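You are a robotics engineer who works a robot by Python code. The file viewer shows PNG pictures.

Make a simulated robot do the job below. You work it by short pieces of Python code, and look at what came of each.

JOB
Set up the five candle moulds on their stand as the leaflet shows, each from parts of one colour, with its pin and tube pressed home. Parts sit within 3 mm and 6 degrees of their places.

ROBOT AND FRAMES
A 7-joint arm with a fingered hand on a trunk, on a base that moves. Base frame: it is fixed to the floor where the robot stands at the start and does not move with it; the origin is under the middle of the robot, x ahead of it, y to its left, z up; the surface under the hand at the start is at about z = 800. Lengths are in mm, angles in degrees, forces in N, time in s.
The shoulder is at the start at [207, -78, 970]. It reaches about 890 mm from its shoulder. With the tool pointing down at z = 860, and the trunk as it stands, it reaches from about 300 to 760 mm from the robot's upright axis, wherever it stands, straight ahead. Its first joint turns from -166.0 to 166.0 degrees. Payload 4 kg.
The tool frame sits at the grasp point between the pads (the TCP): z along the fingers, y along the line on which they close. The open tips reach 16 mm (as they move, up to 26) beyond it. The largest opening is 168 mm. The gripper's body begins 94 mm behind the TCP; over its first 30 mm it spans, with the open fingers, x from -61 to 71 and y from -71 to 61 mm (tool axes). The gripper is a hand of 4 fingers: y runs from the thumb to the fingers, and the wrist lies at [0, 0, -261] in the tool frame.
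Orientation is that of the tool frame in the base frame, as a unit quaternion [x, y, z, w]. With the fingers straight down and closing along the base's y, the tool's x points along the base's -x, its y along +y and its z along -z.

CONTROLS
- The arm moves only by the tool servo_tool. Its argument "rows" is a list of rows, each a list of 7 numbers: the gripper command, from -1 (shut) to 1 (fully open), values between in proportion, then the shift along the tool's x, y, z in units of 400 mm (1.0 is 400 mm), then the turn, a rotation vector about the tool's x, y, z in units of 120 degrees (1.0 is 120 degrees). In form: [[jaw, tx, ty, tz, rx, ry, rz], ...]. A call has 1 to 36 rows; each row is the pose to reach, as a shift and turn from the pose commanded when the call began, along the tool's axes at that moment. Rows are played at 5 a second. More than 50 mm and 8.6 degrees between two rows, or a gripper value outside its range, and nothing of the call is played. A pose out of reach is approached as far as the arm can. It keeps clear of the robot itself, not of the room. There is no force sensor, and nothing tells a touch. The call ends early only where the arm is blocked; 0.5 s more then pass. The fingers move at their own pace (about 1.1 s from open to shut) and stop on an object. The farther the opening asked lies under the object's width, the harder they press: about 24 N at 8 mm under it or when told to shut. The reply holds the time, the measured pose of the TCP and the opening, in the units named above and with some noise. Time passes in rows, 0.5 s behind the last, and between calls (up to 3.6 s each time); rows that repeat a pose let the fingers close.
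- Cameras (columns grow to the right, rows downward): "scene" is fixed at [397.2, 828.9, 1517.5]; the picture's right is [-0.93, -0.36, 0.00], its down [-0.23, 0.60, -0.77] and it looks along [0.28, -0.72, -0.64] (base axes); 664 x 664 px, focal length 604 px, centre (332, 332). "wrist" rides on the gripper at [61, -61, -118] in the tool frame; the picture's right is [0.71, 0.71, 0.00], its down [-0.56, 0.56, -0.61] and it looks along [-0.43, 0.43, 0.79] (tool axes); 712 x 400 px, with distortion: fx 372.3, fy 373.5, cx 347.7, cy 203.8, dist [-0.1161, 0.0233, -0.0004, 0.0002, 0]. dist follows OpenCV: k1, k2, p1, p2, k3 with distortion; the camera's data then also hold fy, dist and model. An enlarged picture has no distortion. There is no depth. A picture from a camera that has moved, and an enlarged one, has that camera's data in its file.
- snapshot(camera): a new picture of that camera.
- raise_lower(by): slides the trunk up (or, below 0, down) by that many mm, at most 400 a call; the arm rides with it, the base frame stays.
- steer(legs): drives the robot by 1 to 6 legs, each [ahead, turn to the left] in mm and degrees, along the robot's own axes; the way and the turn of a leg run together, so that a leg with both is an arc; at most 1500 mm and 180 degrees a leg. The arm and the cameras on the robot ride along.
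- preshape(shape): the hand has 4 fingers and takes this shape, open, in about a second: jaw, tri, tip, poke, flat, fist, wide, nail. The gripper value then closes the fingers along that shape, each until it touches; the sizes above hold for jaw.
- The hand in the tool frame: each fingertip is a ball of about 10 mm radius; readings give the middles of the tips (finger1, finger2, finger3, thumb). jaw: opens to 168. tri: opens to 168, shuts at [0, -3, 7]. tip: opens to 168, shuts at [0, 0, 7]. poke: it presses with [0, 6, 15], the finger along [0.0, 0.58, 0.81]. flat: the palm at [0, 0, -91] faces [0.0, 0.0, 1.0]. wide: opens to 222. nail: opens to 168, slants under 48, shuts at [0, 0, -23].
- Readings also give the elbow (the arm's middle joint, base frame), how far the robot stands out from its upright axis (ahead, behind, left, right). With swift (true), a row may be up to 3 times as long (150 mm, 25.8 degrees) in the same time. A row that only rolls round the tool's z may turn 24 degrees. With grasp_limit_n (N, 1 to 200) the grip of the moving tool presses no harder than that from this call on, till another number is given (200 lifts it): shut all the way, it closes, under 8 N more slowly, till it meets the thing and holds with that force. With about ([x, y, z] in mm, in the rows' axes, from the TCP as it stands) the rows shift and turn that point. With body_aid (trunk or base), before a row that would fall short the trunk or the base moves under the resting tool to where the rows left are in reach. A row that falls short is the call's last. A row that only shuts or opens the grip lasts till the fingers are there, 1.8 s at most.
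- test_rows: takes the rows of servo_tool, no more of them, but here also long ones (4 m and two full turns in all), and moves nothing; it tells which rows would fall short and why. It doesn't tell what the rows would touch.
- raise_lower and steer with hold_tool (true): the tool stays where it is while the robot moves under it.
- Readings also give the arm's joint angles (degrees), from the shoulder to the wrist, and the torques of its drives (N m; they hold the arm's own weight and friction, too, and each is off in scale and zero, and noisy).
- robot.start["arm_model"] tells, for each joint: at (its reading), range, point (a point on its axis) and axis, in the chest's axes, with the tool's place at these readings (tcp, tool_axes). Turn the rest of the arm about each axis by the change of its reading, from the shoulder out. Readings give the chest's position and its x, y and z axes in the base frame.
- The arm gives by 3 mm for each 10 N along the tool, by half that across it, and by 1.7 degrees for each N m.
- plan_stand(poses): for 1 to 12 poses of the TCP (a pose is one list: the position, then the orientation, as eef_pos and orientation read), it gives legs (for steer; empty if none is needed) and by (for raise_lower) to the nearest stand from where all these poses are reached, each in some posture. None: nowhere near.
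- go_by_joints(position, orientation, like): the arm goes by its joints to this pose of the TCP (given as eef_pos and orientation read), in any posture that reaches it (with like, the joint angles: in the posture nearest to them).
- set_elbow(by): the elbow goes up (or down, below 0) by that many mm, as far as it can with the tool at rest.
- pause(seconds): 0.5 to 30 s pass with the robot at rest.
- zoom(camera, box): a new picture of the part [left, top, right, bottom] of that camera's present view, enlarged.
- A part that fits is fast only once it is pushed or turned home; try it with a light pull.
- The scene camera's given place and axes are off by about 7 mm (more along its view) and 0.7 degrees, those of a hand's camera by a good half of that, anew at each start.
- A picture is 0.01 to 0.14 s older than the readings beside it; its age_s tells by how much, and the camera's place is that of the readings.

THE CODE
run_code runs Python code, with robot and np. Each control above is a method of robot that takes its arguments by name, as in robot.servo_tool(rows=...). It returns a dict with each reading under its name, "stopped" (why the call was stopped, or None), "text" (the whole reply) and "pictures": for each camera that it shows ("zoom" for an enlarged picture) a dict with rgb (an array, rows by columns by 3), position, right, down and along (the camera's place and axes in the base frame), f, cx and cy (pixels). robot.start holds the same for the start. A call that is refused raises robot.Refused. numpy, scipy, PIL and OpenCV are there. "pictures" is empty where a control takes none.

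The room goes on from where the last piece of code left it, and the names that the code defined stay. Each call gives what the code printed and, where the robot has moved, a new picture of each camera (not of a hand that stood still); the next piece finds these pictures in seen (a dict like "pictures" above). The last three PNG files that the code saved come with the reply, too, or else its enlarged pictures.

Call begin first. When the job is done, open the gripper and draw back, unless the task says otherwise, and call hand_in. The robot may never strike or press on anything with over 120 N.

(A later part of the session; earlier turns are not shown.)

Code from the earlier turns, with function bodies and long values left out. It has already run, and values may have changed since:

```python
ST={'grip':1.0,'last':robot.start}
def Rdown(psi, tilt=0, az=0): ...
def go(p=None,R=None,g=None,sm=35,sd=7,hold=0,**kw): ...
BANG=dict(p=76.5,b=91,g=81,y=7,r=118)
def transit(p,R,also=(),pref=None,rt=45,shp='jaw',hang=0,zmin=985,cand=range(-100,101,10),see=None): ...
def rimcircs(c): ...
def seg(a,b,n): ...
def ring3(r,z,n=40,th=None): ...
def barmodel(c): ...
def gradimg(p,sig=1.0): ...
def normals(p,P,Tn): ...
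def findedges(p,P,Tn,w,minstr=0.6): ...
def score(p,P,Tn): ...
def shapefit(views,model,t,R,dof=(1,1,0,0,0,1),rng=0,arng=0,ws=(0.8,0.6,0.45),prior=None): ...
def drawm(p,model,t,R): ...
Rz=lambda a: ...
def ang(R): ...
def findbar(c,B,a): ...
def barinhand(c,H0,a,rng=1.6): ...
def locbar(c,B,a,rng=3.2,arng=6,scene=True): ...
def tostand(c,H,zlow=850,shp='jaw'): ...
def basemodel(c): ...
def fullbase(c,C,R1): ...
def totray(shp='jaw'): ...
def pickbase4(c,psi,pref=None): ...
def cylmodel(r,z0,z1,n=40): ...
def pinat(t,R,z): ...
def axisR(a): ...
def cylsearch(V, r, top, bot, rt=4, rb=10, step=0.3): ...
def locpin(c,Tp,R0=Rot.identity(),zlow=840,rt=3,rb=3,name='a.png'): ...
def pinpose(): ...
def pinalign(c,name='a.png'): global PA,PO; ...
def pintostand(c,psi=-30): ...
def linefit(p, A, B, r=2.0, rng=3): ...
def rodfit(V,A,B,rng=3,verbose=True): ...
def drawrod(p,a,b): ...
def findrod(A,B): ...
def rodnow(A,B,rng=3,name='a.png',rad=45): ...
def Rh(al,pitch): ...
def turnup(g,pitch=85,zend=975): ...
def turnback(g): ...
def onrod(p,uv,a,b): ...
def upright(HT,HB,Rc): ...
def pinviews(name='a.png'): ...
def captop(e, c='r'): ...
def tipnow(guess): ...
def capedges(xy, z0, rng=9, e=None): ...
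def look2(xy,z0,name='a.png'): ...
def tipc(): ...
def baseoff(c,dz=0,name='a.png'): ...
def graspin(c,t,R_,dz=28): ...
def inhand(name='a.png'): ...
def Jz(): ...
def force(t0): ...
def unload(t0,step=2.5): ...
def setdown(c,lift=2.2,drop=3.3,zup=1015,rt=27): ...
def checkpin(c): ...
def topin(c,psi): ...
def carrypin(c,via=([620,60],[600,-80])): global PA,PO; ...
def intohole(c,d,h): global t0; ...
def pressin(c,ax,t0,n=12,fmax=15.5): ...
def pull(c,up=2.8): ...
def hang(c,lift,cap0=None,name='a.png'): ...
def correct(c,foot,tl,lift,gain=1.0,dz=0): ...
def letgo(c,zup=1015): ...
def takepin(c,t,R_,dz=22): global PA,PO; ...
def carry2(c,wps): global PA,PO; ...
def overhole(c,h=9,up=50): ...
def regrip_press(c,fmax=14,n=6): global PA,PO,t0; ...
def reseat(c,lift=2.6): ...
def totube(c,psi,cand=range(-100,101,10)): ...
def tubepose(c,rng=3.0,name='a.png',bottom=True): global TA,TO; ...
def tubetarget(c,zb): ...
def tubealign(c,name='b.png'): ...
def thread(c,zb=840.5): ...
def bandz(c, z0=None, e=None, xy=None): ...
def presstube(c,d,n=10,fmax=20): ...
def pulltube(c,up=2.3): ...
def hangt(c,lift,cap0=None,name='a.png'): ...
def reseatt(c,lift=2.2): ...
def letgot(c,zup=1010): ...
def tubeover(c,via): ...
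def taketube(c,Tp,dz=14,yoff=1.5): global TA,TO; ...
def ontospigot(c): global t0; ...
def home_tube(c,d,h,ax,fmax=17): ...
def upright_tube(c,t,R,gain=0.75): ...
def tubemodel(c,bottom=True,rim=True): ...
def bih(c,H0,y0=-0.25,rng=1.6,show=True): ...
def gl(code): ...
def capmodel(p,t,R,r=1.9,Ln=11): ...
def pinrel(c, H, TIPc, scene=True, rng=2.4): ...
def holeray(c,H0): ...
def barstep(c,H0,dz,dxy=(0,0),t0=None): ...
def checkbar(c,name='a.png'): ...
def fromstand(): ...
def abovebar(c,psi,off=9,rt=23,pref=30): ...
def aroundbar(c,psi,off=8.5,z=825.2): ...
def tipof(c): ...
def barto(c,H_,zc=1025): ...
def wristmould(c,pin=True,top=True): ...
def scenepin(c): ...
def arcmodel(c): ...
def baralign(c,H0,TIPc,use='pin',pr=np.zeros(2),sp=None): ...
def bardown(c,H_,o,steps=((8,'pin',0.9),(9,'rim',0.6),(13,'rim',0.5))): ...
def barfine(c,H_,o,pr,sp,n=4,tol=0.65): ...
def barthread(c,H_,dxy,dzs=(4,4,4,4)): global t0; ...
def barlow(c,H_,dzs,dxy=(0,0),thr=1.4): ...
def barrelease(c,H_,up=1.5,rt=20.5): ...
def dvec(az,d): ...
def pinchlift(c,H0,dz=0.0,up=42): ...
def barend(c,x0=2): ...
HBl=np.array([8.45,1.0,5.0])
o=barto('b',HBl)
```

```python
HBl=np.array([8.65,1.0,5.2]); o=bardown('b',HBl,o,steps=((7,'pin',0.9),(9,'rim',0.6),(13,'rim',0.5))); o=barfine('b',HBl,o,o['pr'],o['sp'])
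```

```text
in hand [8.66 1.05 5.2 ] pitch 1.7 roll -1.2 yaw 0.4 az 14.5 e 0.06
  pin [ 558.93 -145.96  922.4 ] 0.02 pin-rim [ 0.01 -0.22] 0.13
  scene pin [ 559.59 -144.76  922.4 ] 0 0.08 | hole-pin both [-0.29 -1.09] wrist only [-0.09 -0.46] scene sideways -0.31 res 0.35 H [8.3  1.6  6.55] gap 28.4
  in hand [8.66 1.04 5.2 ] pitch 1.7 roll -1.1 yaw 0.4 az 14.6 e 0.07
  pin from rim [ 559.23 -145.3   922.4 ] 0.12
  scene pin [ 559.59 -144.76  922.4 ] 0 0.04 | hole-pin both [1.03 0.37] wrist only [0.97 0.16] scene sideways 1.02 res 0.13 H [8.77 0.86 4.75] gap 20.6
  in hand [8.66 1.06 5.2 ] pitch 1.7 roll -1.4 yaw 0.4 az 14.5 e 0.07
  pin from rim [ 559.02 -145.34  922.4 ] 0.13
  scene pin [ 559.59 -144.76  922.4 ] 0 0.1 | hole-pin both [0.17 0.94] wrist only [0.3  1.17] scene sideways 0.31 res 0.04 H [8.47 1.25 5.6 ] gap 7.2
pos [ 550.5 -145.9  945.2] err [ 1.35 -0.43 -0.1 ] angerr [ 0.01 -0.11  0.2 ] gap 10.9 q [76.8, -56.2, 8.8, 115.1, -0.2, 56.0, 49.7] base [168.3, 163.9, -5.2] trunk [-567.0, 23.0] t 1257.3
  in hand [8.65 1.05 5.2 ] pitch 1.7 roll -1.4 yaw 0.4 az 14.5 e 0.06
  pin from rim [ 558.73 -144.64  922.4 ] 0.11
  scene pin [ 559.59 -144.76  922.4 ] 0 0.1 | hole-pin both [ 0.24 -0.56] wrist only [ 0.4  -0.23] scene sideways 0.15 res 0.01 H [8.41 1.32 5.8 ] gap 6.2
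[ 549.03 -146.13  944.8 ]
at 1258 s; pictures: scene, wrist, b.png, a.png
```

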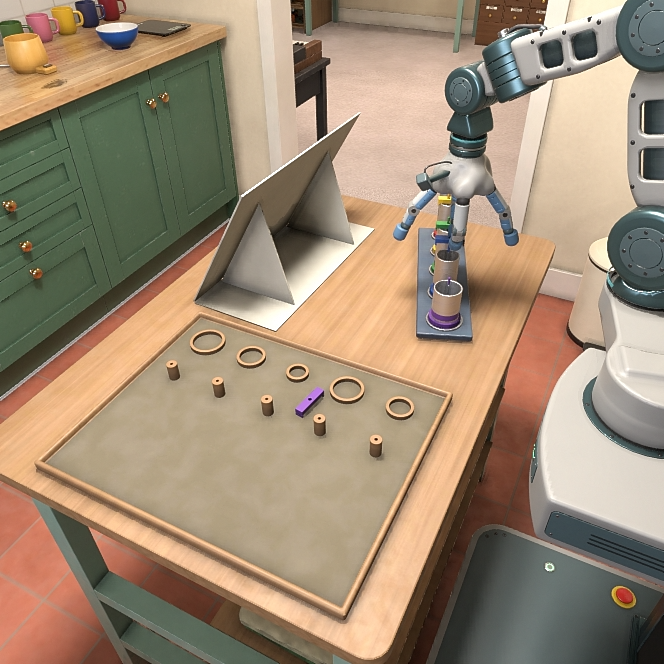

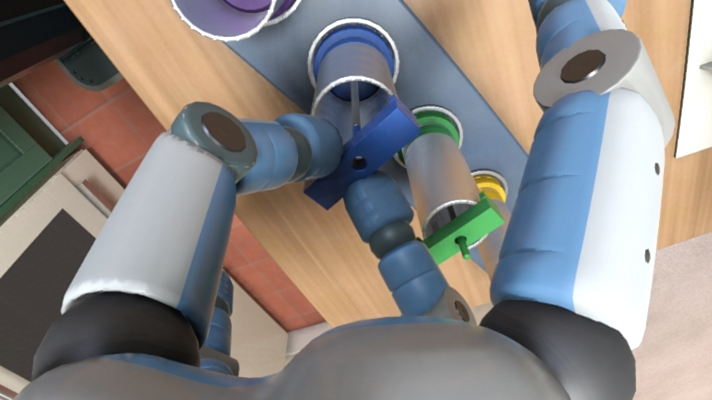

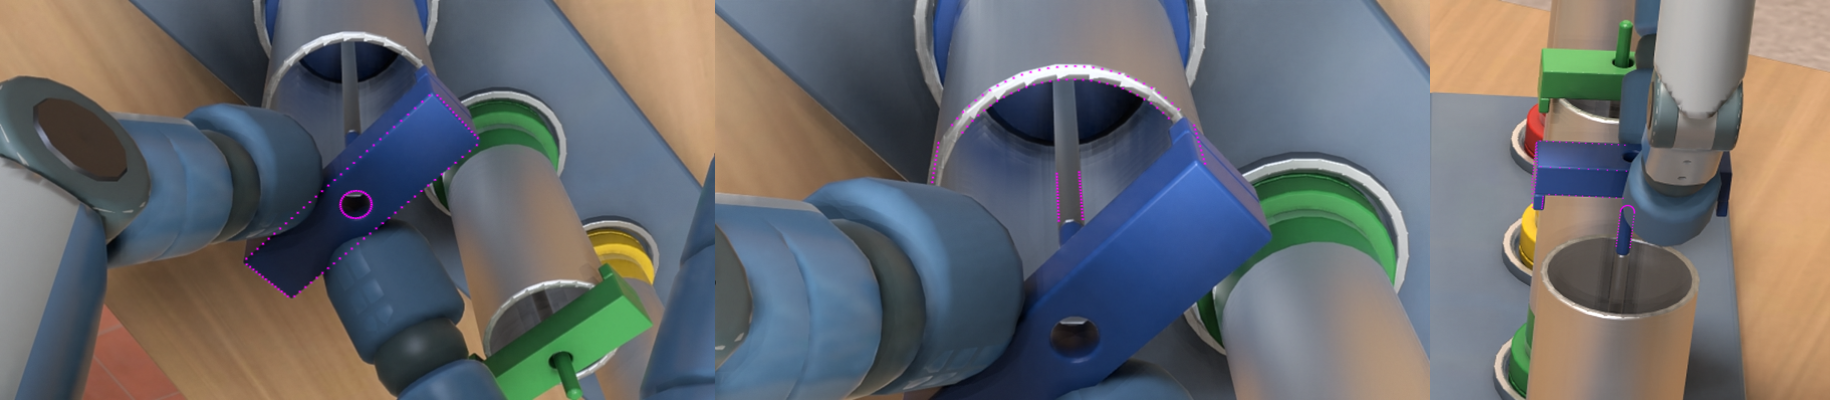

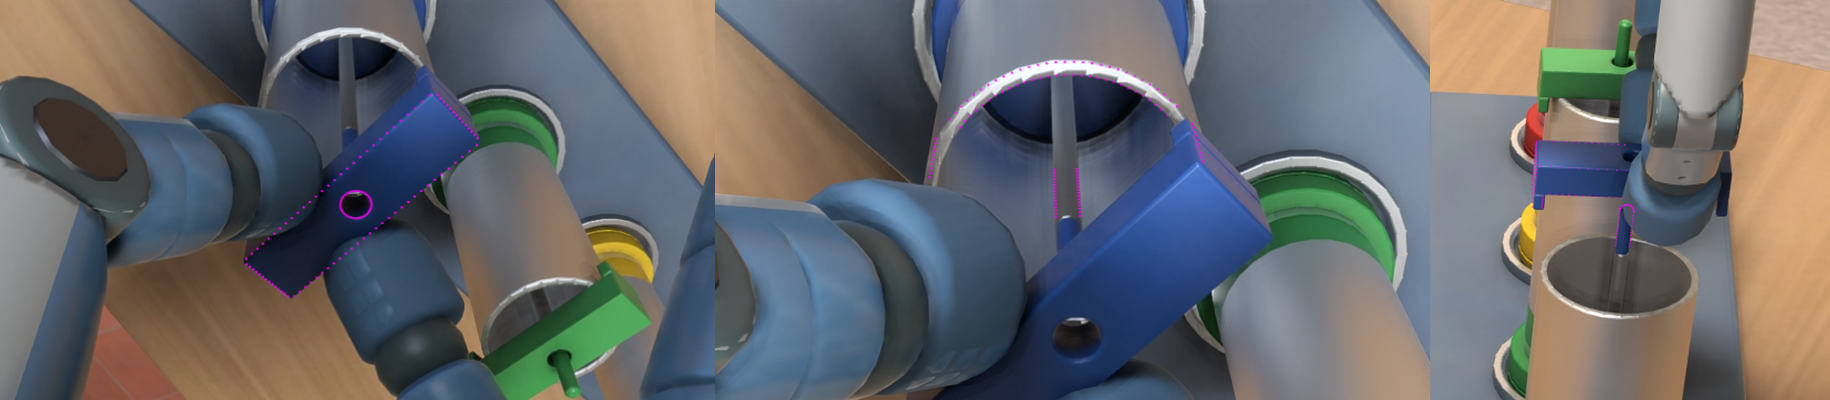

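```python
barthread('b',HBl,np.array([0.2,-0.15]),(5,4,4,4))
```

```text
in hand [8.66 1.04 5.2 ] pitch 1.8 roll -1.3 yaw 0.4 az 14.5 e 0.06
z 939.8 [ 549.5  -146.37  940.42] F -0.1
  in hand [8.67 1.06 5.2 ] pitch 1.7 roll -1.6 yaw 0.4 az 14.5 e 0.07
z 935.8 [ 550.15 -145.56  935.56] F -0.0
  in hand [8.68 1.04 5.2 ] pitch 1.8 roll -1.1 yaw 0.3 az 14.6 e 0.07
z 931.8 [ 549.09 -146.15  931.66] F -0.2
  in hand [8.66 1.07 5.2 ] pitch 1.5 roll -1.3 yaw 0.4 az 14.5 e 0.06
z 927.8 [ 549.21 -145.54  928.33] F 0.3
  in hand [8.62 1.06 5.2 ] pitch 1.7 roll -1.4 yaw 0.4 az 14.6 e 0.06
at 1261 s; pictures: scene, wrist, a.png, b.png
```

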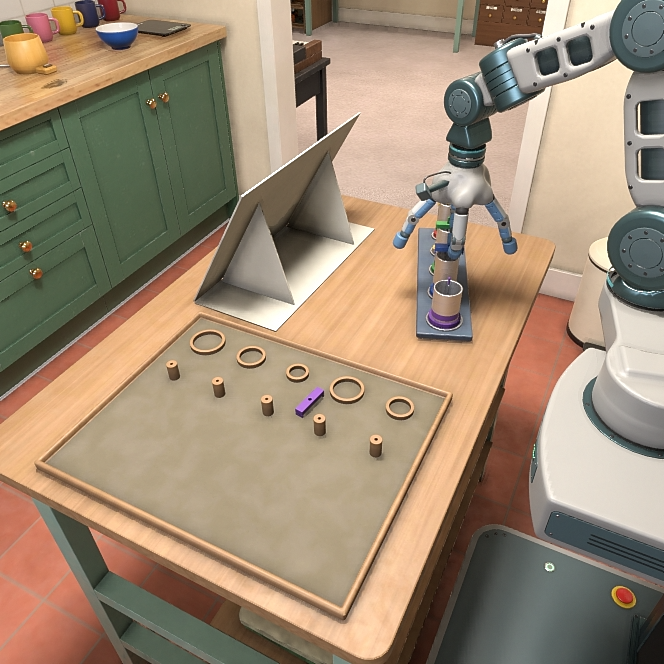

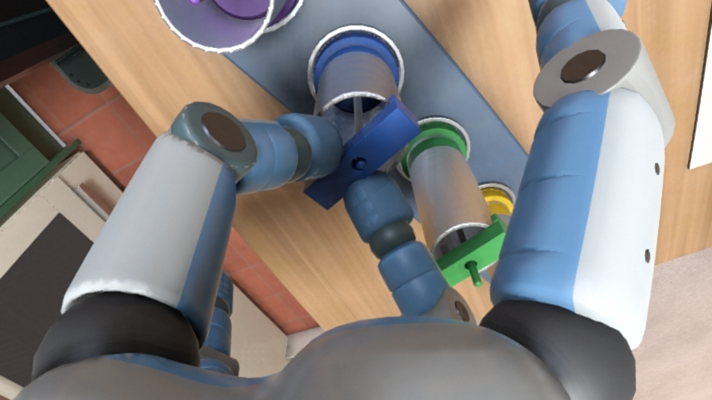

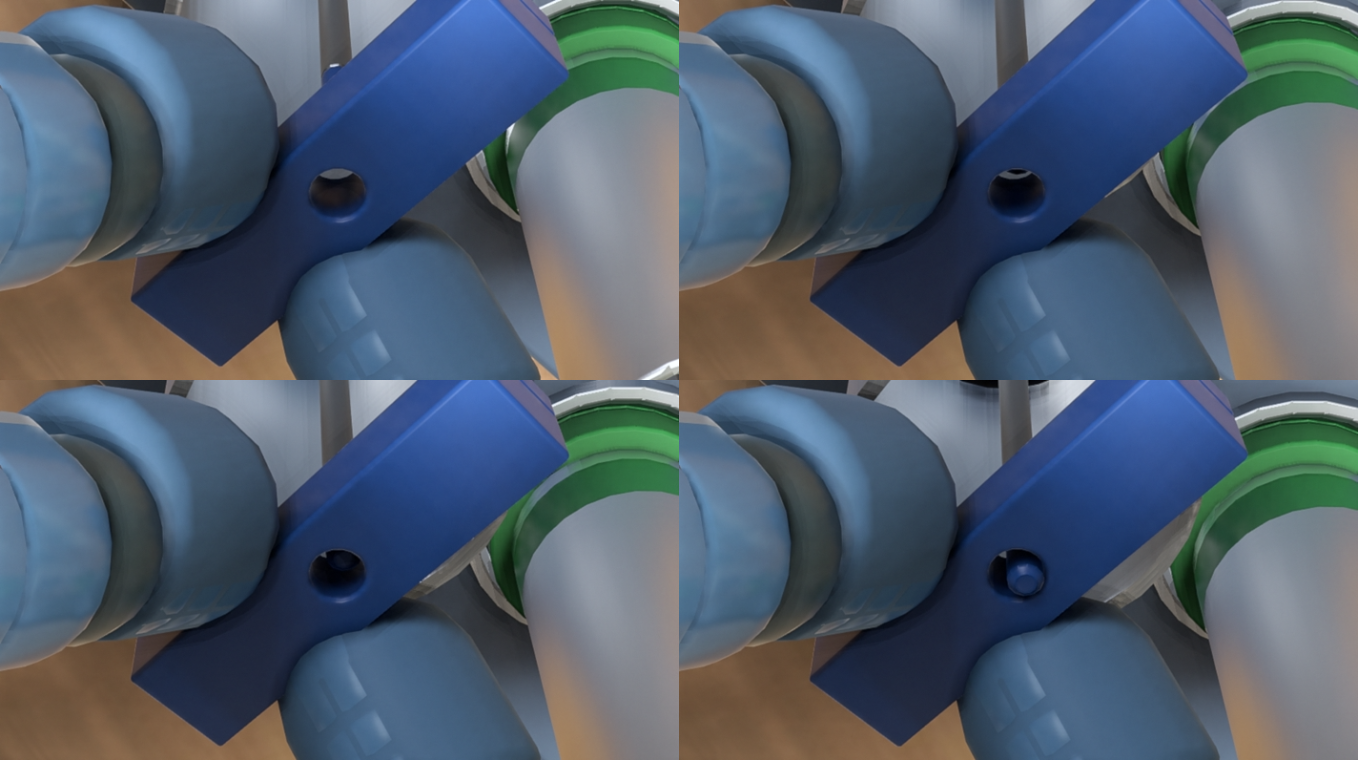

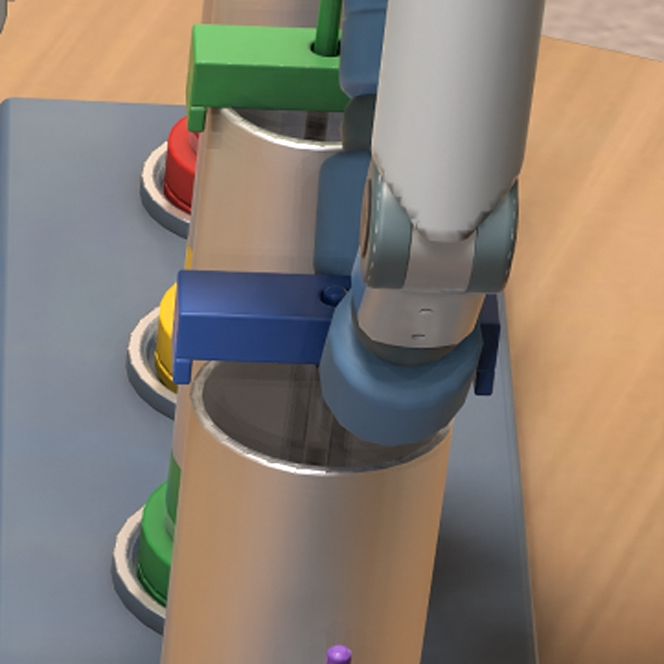

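```python
barlow('b',HBl,(3.5,2.4),dxy=(-0.6,0.3))
```

```text
in hand [8.63 1.05 5.2 ] pitch 1.7 roll -1.3 yaw 0.4 az 14.6 e 0.07
z 924.3 [ 549.72 -146.06  924.13] F 0.1
  in hand [8.64 1.08 5.2 ] pitch 1.6 roll -1.4 yaw 0.4 az 14.6 e 0.07
z 921.9 [ 550.04 -145.18  922.41] F -0.4
  in hand [8.63 1.06 5.2 ] pitch 1.7 roll -1.5 yaw 0.3 az 14.6 e 0.08
at 1262 s; pictures: scene, wrist, a.png
```

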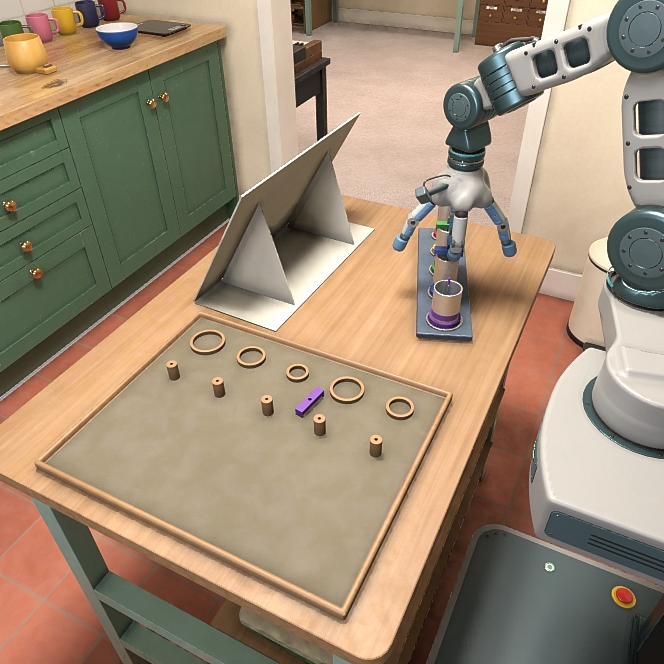

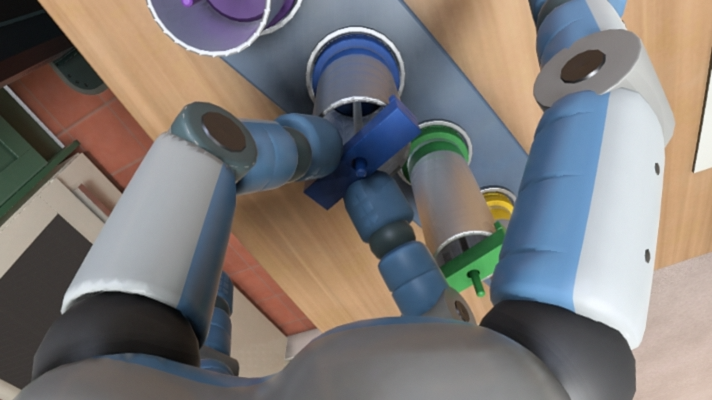

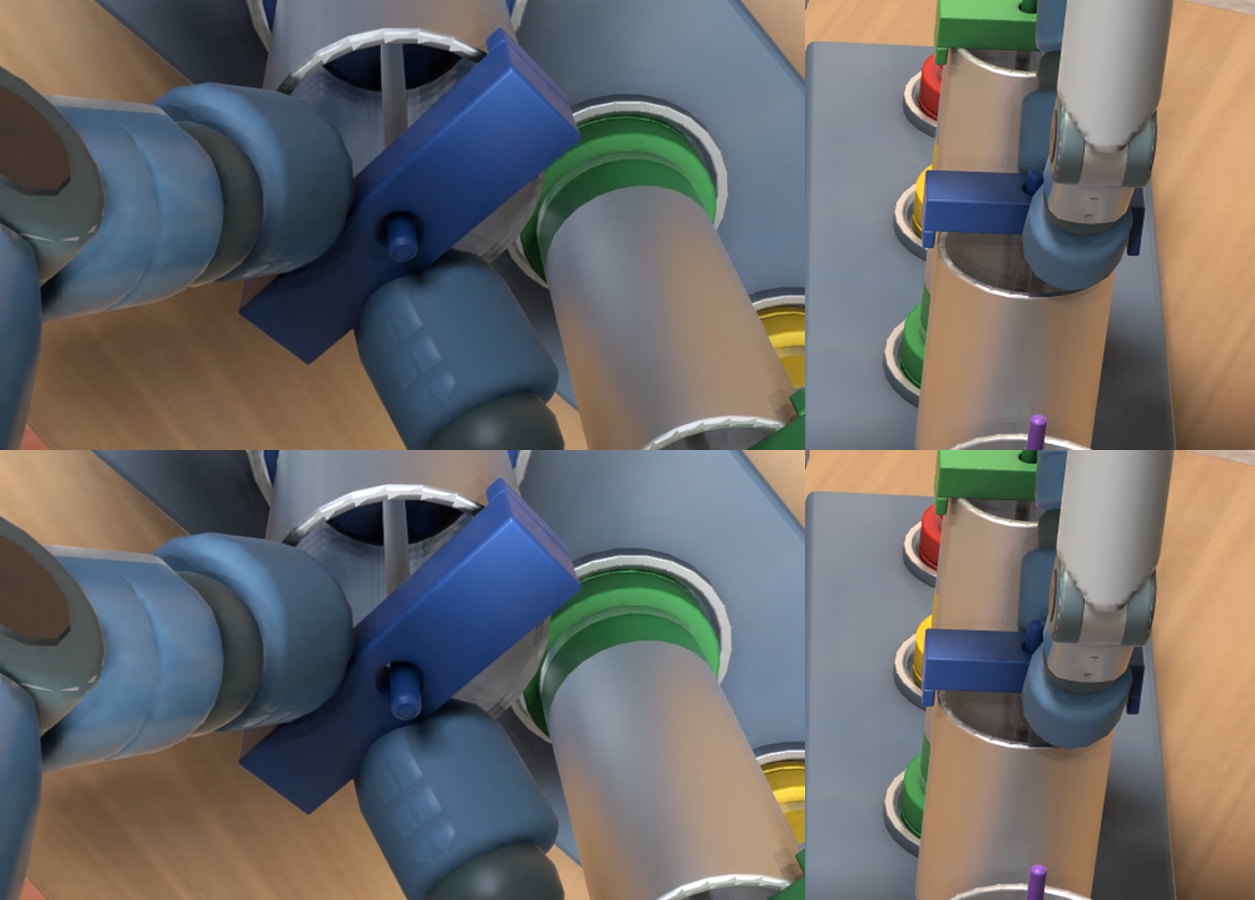

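```python
go(ST['cmd'][0]+[0.2,-0.5,-0.3],hold=1); barrelease('b',HBl,up=-0.2)
```

```text
[ 550.66 -146.44  922.14] F -0.7
[[123.2, 0.3, -12.2], [0.1, 18.8, 6.1], [-123.6, -0.8, -12.1], [0.0, -20.0, 6.4]] -0.2
at 1265 s; pictures: scene, wrist, a.png
```

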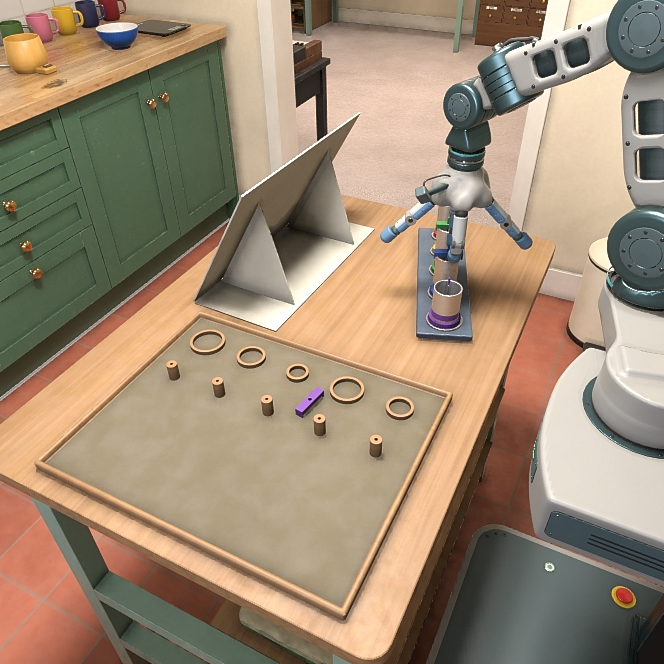

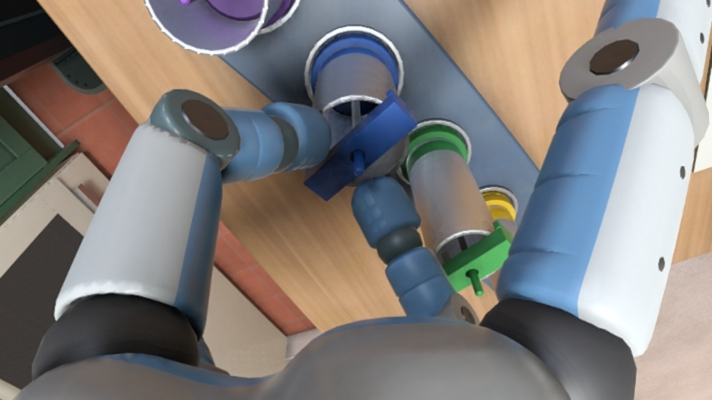

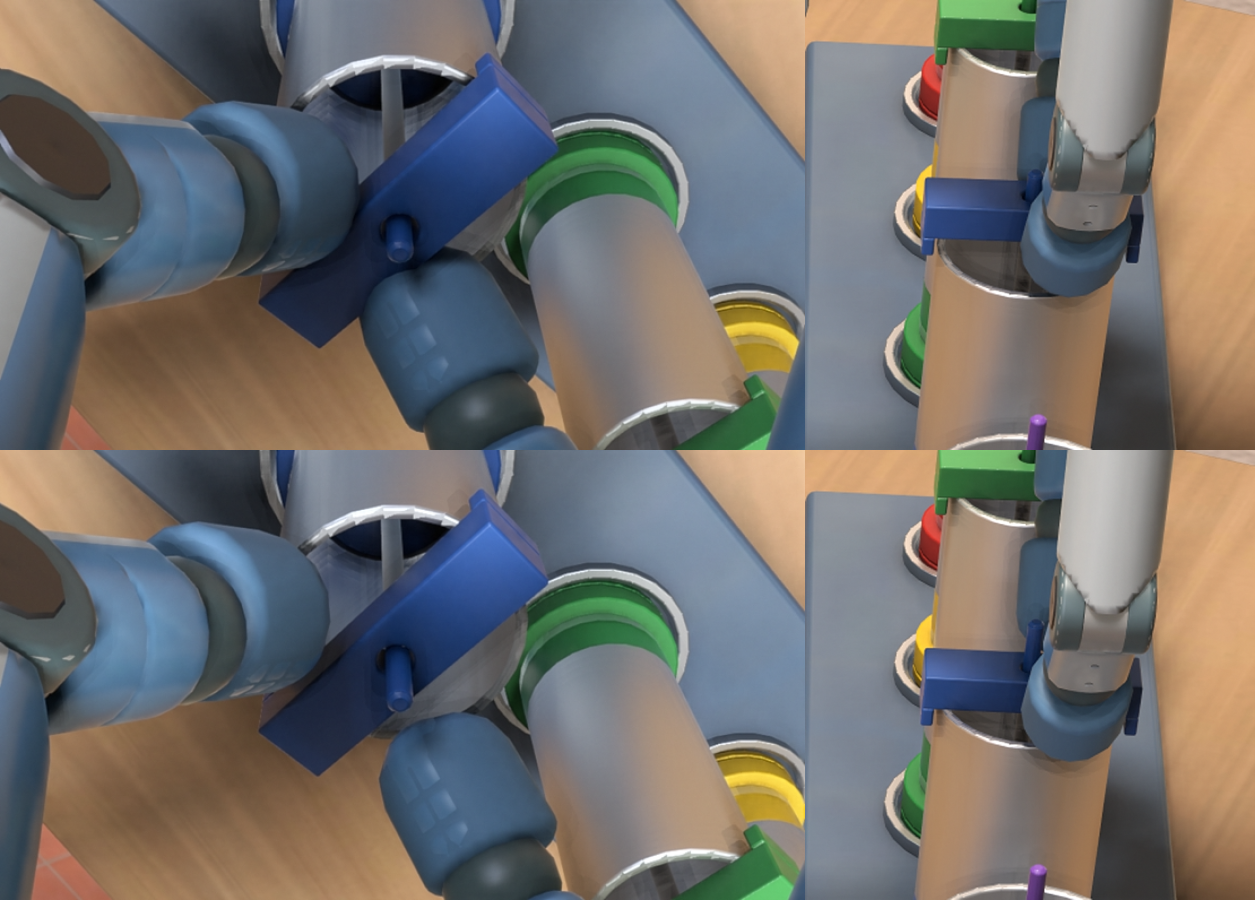

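```python
go(ST['cmd'][0]+[0,0,12],sm=6); go(ST['cmd'][0]*[1,1,0]+[0,0,985],sm=15,hold=1); checkbar('b','b.png')
fromstand(); abovebar('p',BANG['p']-180,off=8,pref=20)
```

```text
b bar [ 558.97 -145.04  910.82] off ring [-0.27 -1.27] dz 0.02 az 15.0 normal [-0.01  0.03  1.  ] 0.06 | flat fit [-0.27 -1.32] 15.2 0.12
posture [array([ 40., -36.,  -8., 116.,   0.,  73.,  61.])] 3 path [ 549.15 -146.76 1025.03    0.  ] [ 620.      0.   1035.      0.16] (81.2, 'spin_g') None
clear [(11.1, 'rim'), (11.2, 'wring_b'), (16.6, 'wring_r')] [(-5.1, 'rim'), (12.4, 'wring_b'), (21.1, 'wring_r')]
posture [array([ 30., -58.,  13., 111.,  -0.,  56.,  37.]), array([ 30., -58.,  28., 116.,   0.,  36.,  37.])] 5 path [620.09  -0.22 940.     0.  ] [ 684.75  204.69 1035.48    0.12] (92.7, 'hold_g') None
pos [682.8 205.2 884.5] err [-1.72  0.51 -0.5 ] angerr [-0.05  0.25 -0.06] gap 26.8 q [29.6, -57.6, 19.2, 115.0, 0.0, 46.1, 36.7] base [168.3, 163.9, -5.2] trunk [-567.0, 23.0] t 1272.6
p [686.51 212.85 819.98] 76.38548218027958 0.0689269318933234
at 1273 s; pictures: scene, wrist, b.png, a.png
```

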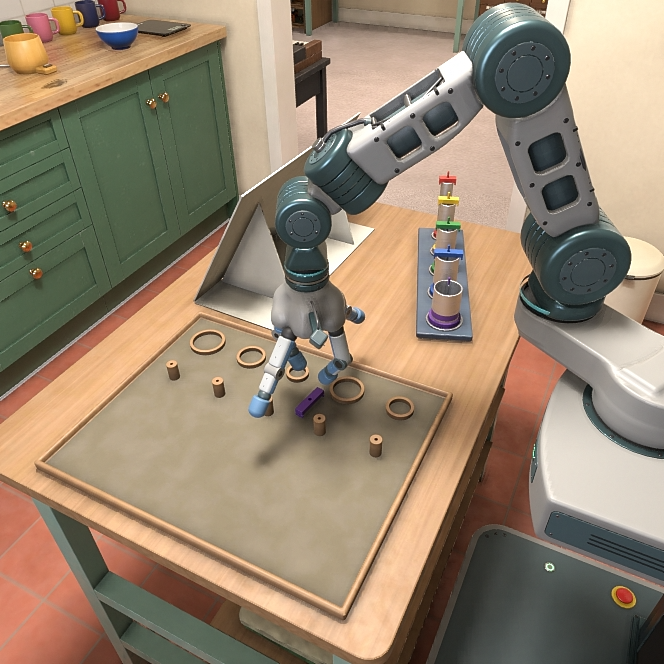

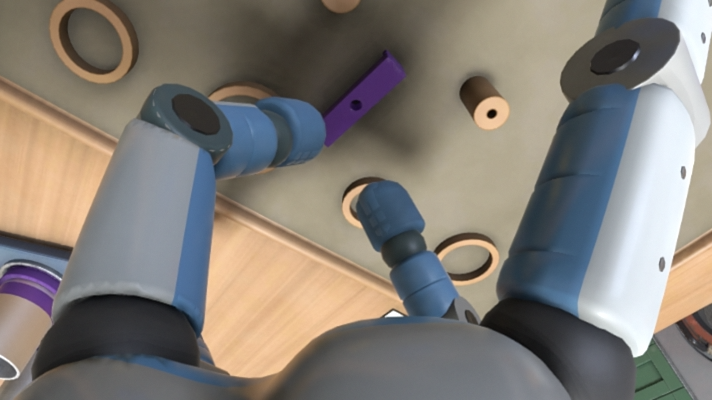

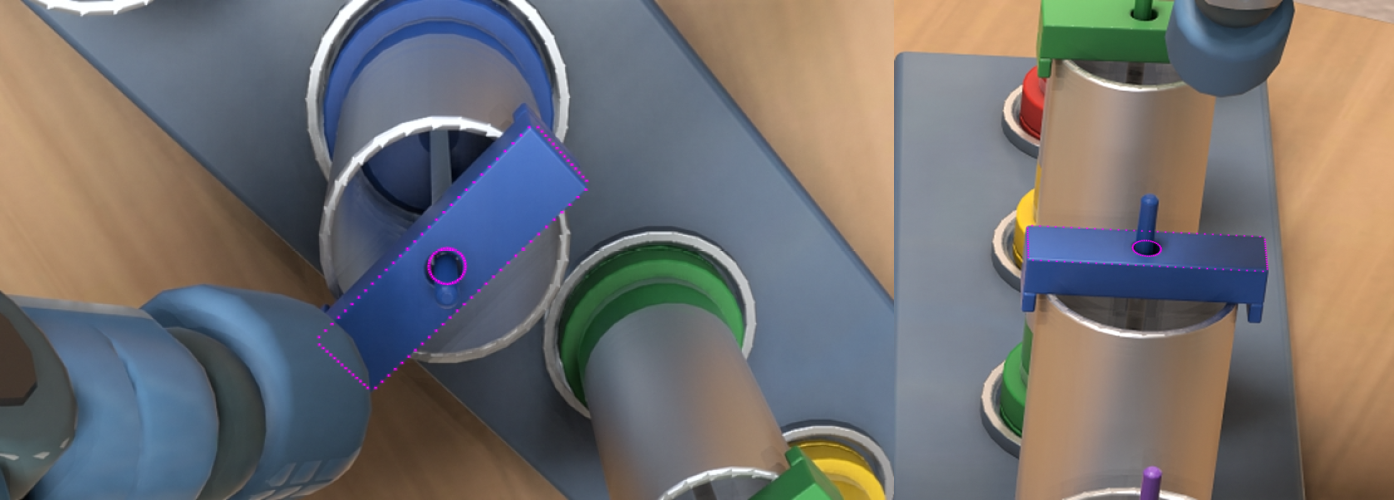

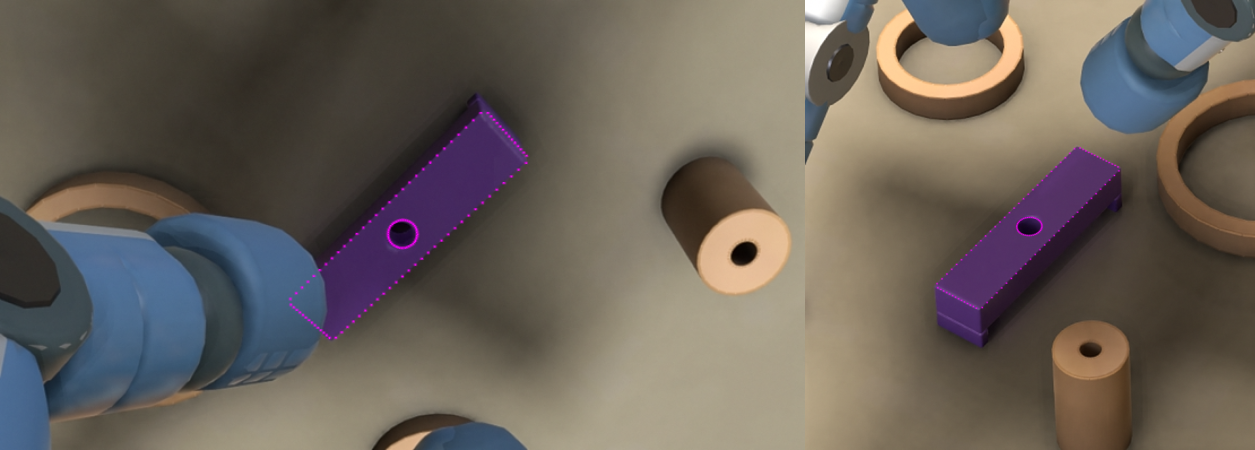

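```python
aroundbar('p',BANG['p']-180,7.5,z=824.7)
```

```text
angle 76.4 0.07
 h 32 err [-0.41  0.61  0.07] seen [ 0.11 -1.05  0.  ] tq [-12.17  -3.45   0.05  -0.01]
   angle 76.4 0.07
 h 16 err [-0.3   0.99  0.91] seen [-0.57 -0.91  0.  ] tq [-12.4   -3.31  -0.04  -0.04]
   angle 76.5 0.06
 h 7 err [0.09 0.54 0.09] seen [ 0.3  -1.33  0.  ] tq [-12.72  -3.16   0.04  -0.02]
   angle 76.4 0.06
 h 2.5 err [ 0.24 -0.48 -0.47] seen [-0.37 -1.27  0.  ] tq [-12.94  -3.18  -0.01  -0.03]
   angle 76.5 0.07
 h 0 err [-0.22  0.77  0.74] seen [ 0.83 -1.43  0.  ] tq [-12.69  -3.29   0.03   0.  ]
pos [685.9 206.  826.1] err [0.72 1.73 1.87] angerr [-0.05  0.25 -0.03] gap 26.8 q [31.2, -59.5, 28.6, 115.1, 0.0, 36.5, 37.1] base [168.2, 163.9, -5.2] trunk [-567.0, 23.0] t 1277.6
F -1.9 bar in tool [ 8.01 -0.74  5.45]
at 1278 s; pictures: scene, wrist, a.png
```

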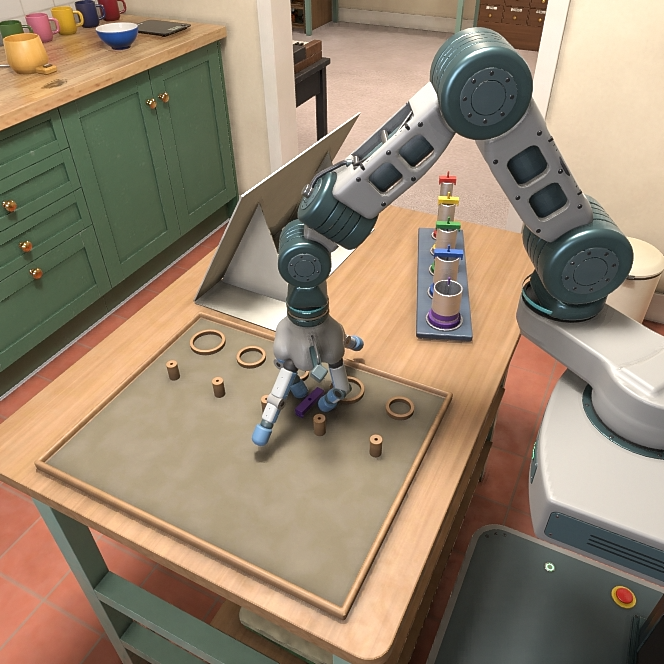

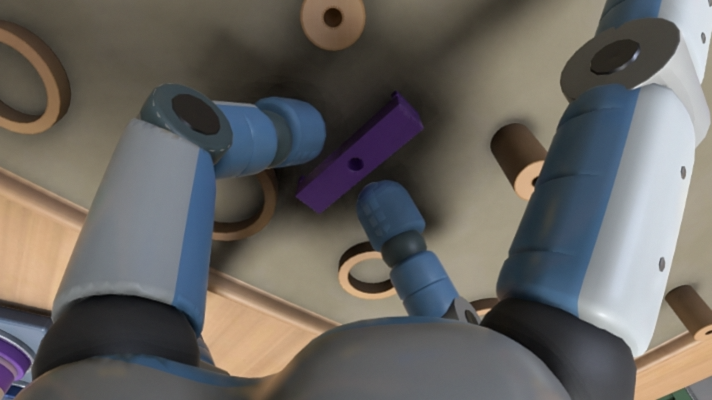

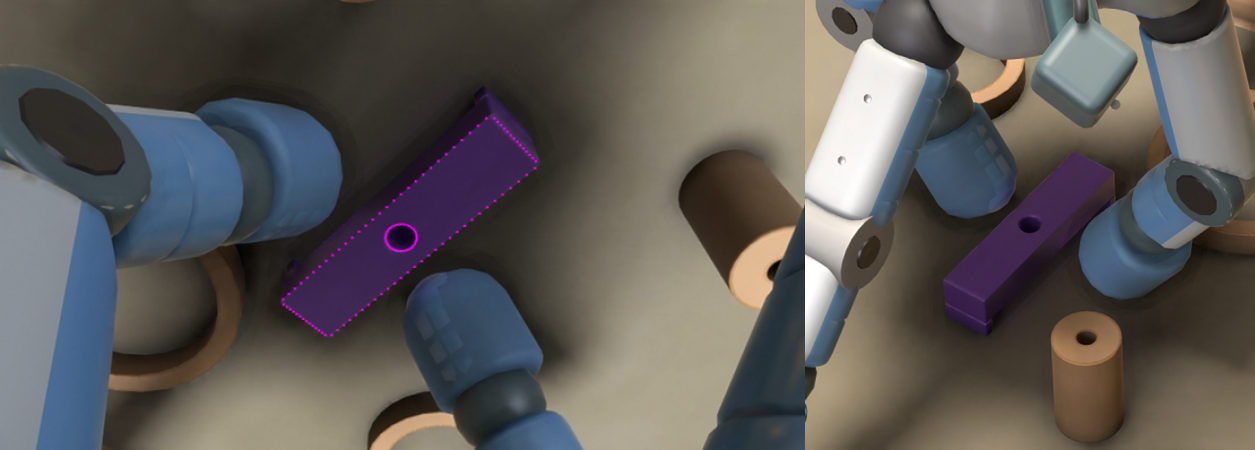

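```python
HP=pinchlift('p',np.array([7.0,0.3,5.0]),dz=0.3)
```

```text
pos [685.4 203.9 867.2] err [ 0.22 -0.37  1.27] angerr [-0.14  0.18 -0.03] gap 11.2 q [31.0, -59.1, 21.9, 114.6, 0.0, 43.6, 36.8] base [168.3, 163.9, -5.2] trunk [-567.0, 23.0] t 1280.8
[[108.6, 0.6, -0.1], [-0.2, 14.8, 6.3], [-100.3, 0.6, 4.7], [-0.6, -12.8, 6.0]]
  in hand [8.65 0.4  3.39] free [8.12 0.99 4.68] pitch 0.8 roll -0.3 yaw -0.5 e 0.05 t 1280.8
at 1281 s; pictures: scene, wrist, a.png
```

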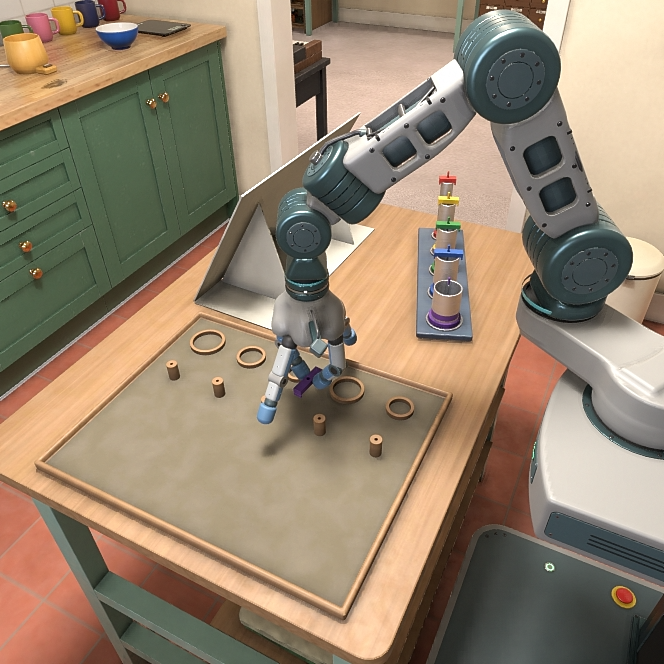

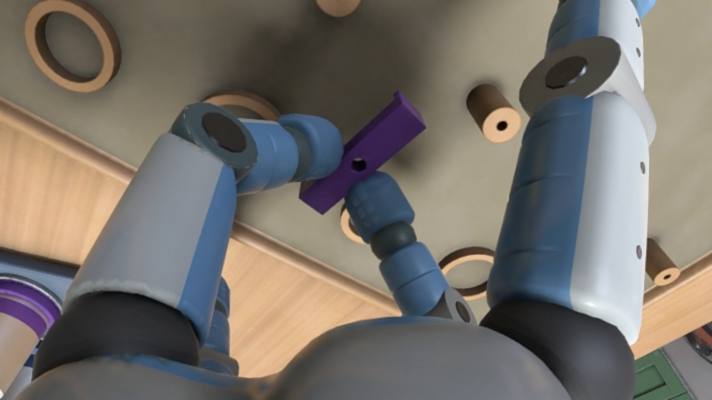

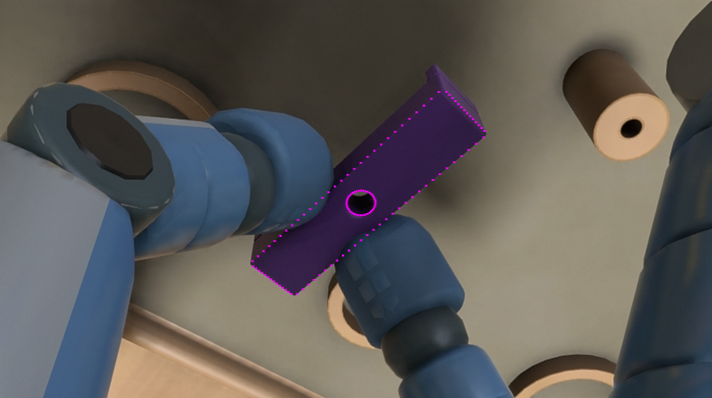

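```python
HP=np.array([8.05,1.05,4.9]); o=barto('p',HP,zc=1015)
```

```text
posture [array([ 40., -44.,  -9., 117.,  -0.,  73.,  69.])] 4 path [620.    40.   962.19   0.  ] [ 686.15  202.92 1035.      0.1 ] (115.1, 'leaf') None
posture [array([100., -94.,   8., 101.,   0.,  71.,  64.]), array([100., -94.,  18., 113.,   0.,  50.,  64.])] 12 path [ 530.33  -64.81 1015.      0.  ] [ 619.99   39.36 1035.85    0.29] (86.7, 'spin_p') 156
pos [531.2 -66.1 960.5] err [ 0.87 -1.29  1.2 ] angerr [-0.21 -0.14 -0.05] gap 11.1 q [93.6, -87.9, 8.1, 112.8, 0.2, 59.0, 64.4] base [168.2, 163.9, -5.2] trunk [-566.0, 24.0] t 1287.0
clear [(17.9, 'stube_b'), (19.2, 'spin_b'), (24.3, 'sbar_b')] [(15.4, 'stube_b'), (17.1, 'spin_b'), (21.8, 'sbar_b')]
  in hand [8.14 1.3  4.9 ] pitch 1.4 roll 0.4 yaw -0.2 az 14.9 e 0.06
  pin [537.65 -63.91 907.4 ] 0.06 pin-rim [0.33 0.08] 0.1
  scene pin [538.56 -64.09 907.4 ] 0.06 0.08 | hole-pin both [ 2.45 -0.15] wrist only [ 2.38 -0.2 ] scene sideways 2.47 res 0.17 H [8.22 1.27 4.92] gap 37.2
at 1287 s; pictures: scene, wrist, a.png
```

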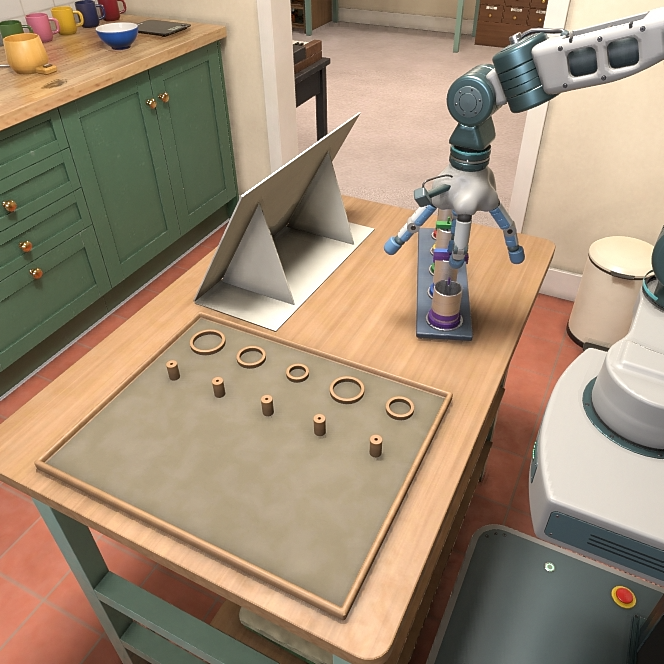

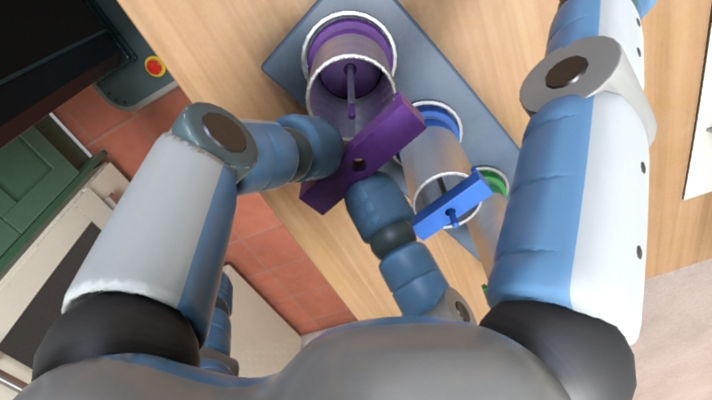

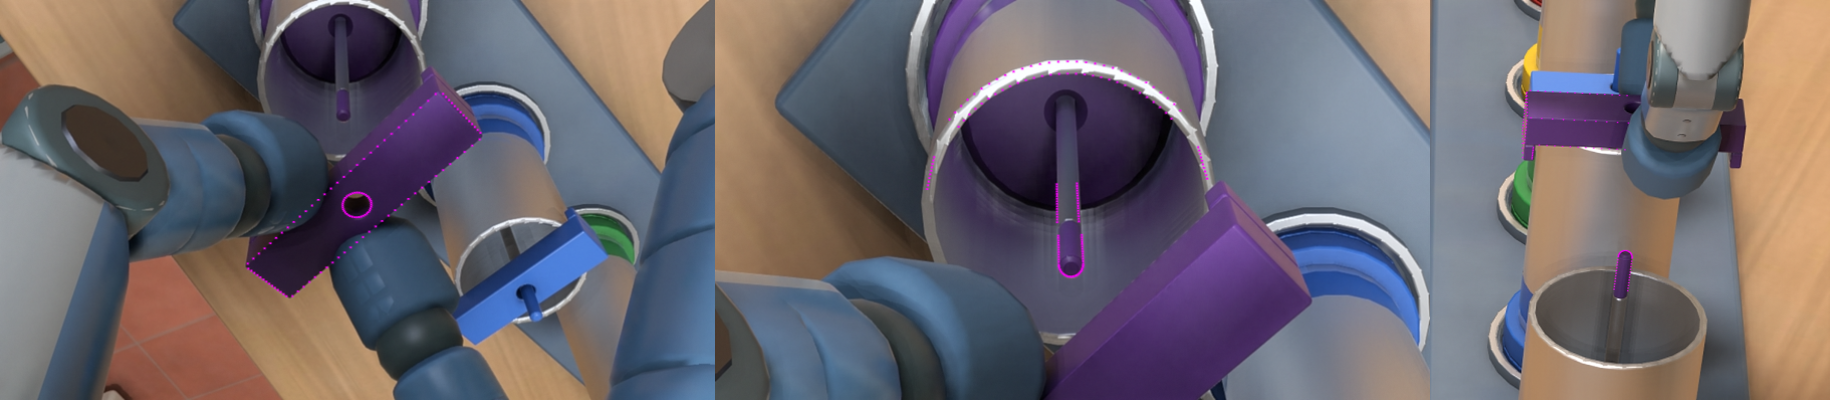

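```python
HP=np.array([8.15,1.3,5.0]); o=bardown('p',HP,o,steps=((8,'pin',0.85),(9,'rim',0.5),(13,'rim',0.5))); o=barfine('p',HP,o,o['pr'],o['sp'])
```

```text
in hand [8.08 1.39 5.  ] pitch 1.4 roll 0.4 yaw -0.1 az 14.8 e 0.07
  pin [538.12 -63.8  907.4 ] 0.06 pin-rim [0.23 0.03] 0.08
  scene pin [538.56 -64.09 907.4 ] 0 0.11 | hole-pin both [0.39 0.04] wrist only [0.5 0.3] scene sideways 0.41 res 0.06 H [7.9  1.61 5.51] gap 29.6
  in hand [8.09 1.41 5.  ] pitch 1.4 roll 0.8 yaw 0.0 az 14.7 e 0.06
  pin from rim [537.35 -63.9  907.4 ] 0.13
  scene pin [538.56 -64.09 907.4 ] 0 0.06 | hole-pin both [0.09 0.07] wrist only [0.04 0.09] scene sideways 0.18 res 0.2 H [8.13 1.44 5.15] gap 20.0
  in hand [8.16 1.02 5.  ] pitch 1.2 roll 1.1 yaw -0.1 az 14.8 e 0.06
  pin from rim [537.87 -63.71 907.4 ] 0.11
  scene pin [538.56 -64.09 907.4 ] 0 0.09 | hole-pin both [-1.19  0.51] wrist only [-1.07  1.04] scene sideways -0.88 res 0.5 H [7.91 1.49 6.26] gap 6.1
pos [528.  -63.7 930.4] err [-0.01  1.04  1.1 ] angerr [-0.21 -0.14 -0.05] gap 10.0 q [93.9, -88.2, 10.6, 116.2, 0.2, 53.0, 64.4] base [168.2, 163.9, -5.2] trunk [-566.0, 24.0] t 1289.8
  in hand [8.15 1.03 5.  ] pitch 1.2 roll 0.9 yaw -0.1 az 14.8 e 0.06
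  pin from rim [537.54 -64.23 907.4 ] 0.12
  scene pin [538.56 -64.09 907.4 ] 0 0.07 | hole-pin both [ 0.18 -0.34] wrist only [0.42 0.18] scene sideways 0.14 res 0.06 H [7.78 1.46 5.97] gap 5.3
[528.84 -65.1  928.8 ]
at 1290 s; pictures: scene, wrist, b.png, a.png
```

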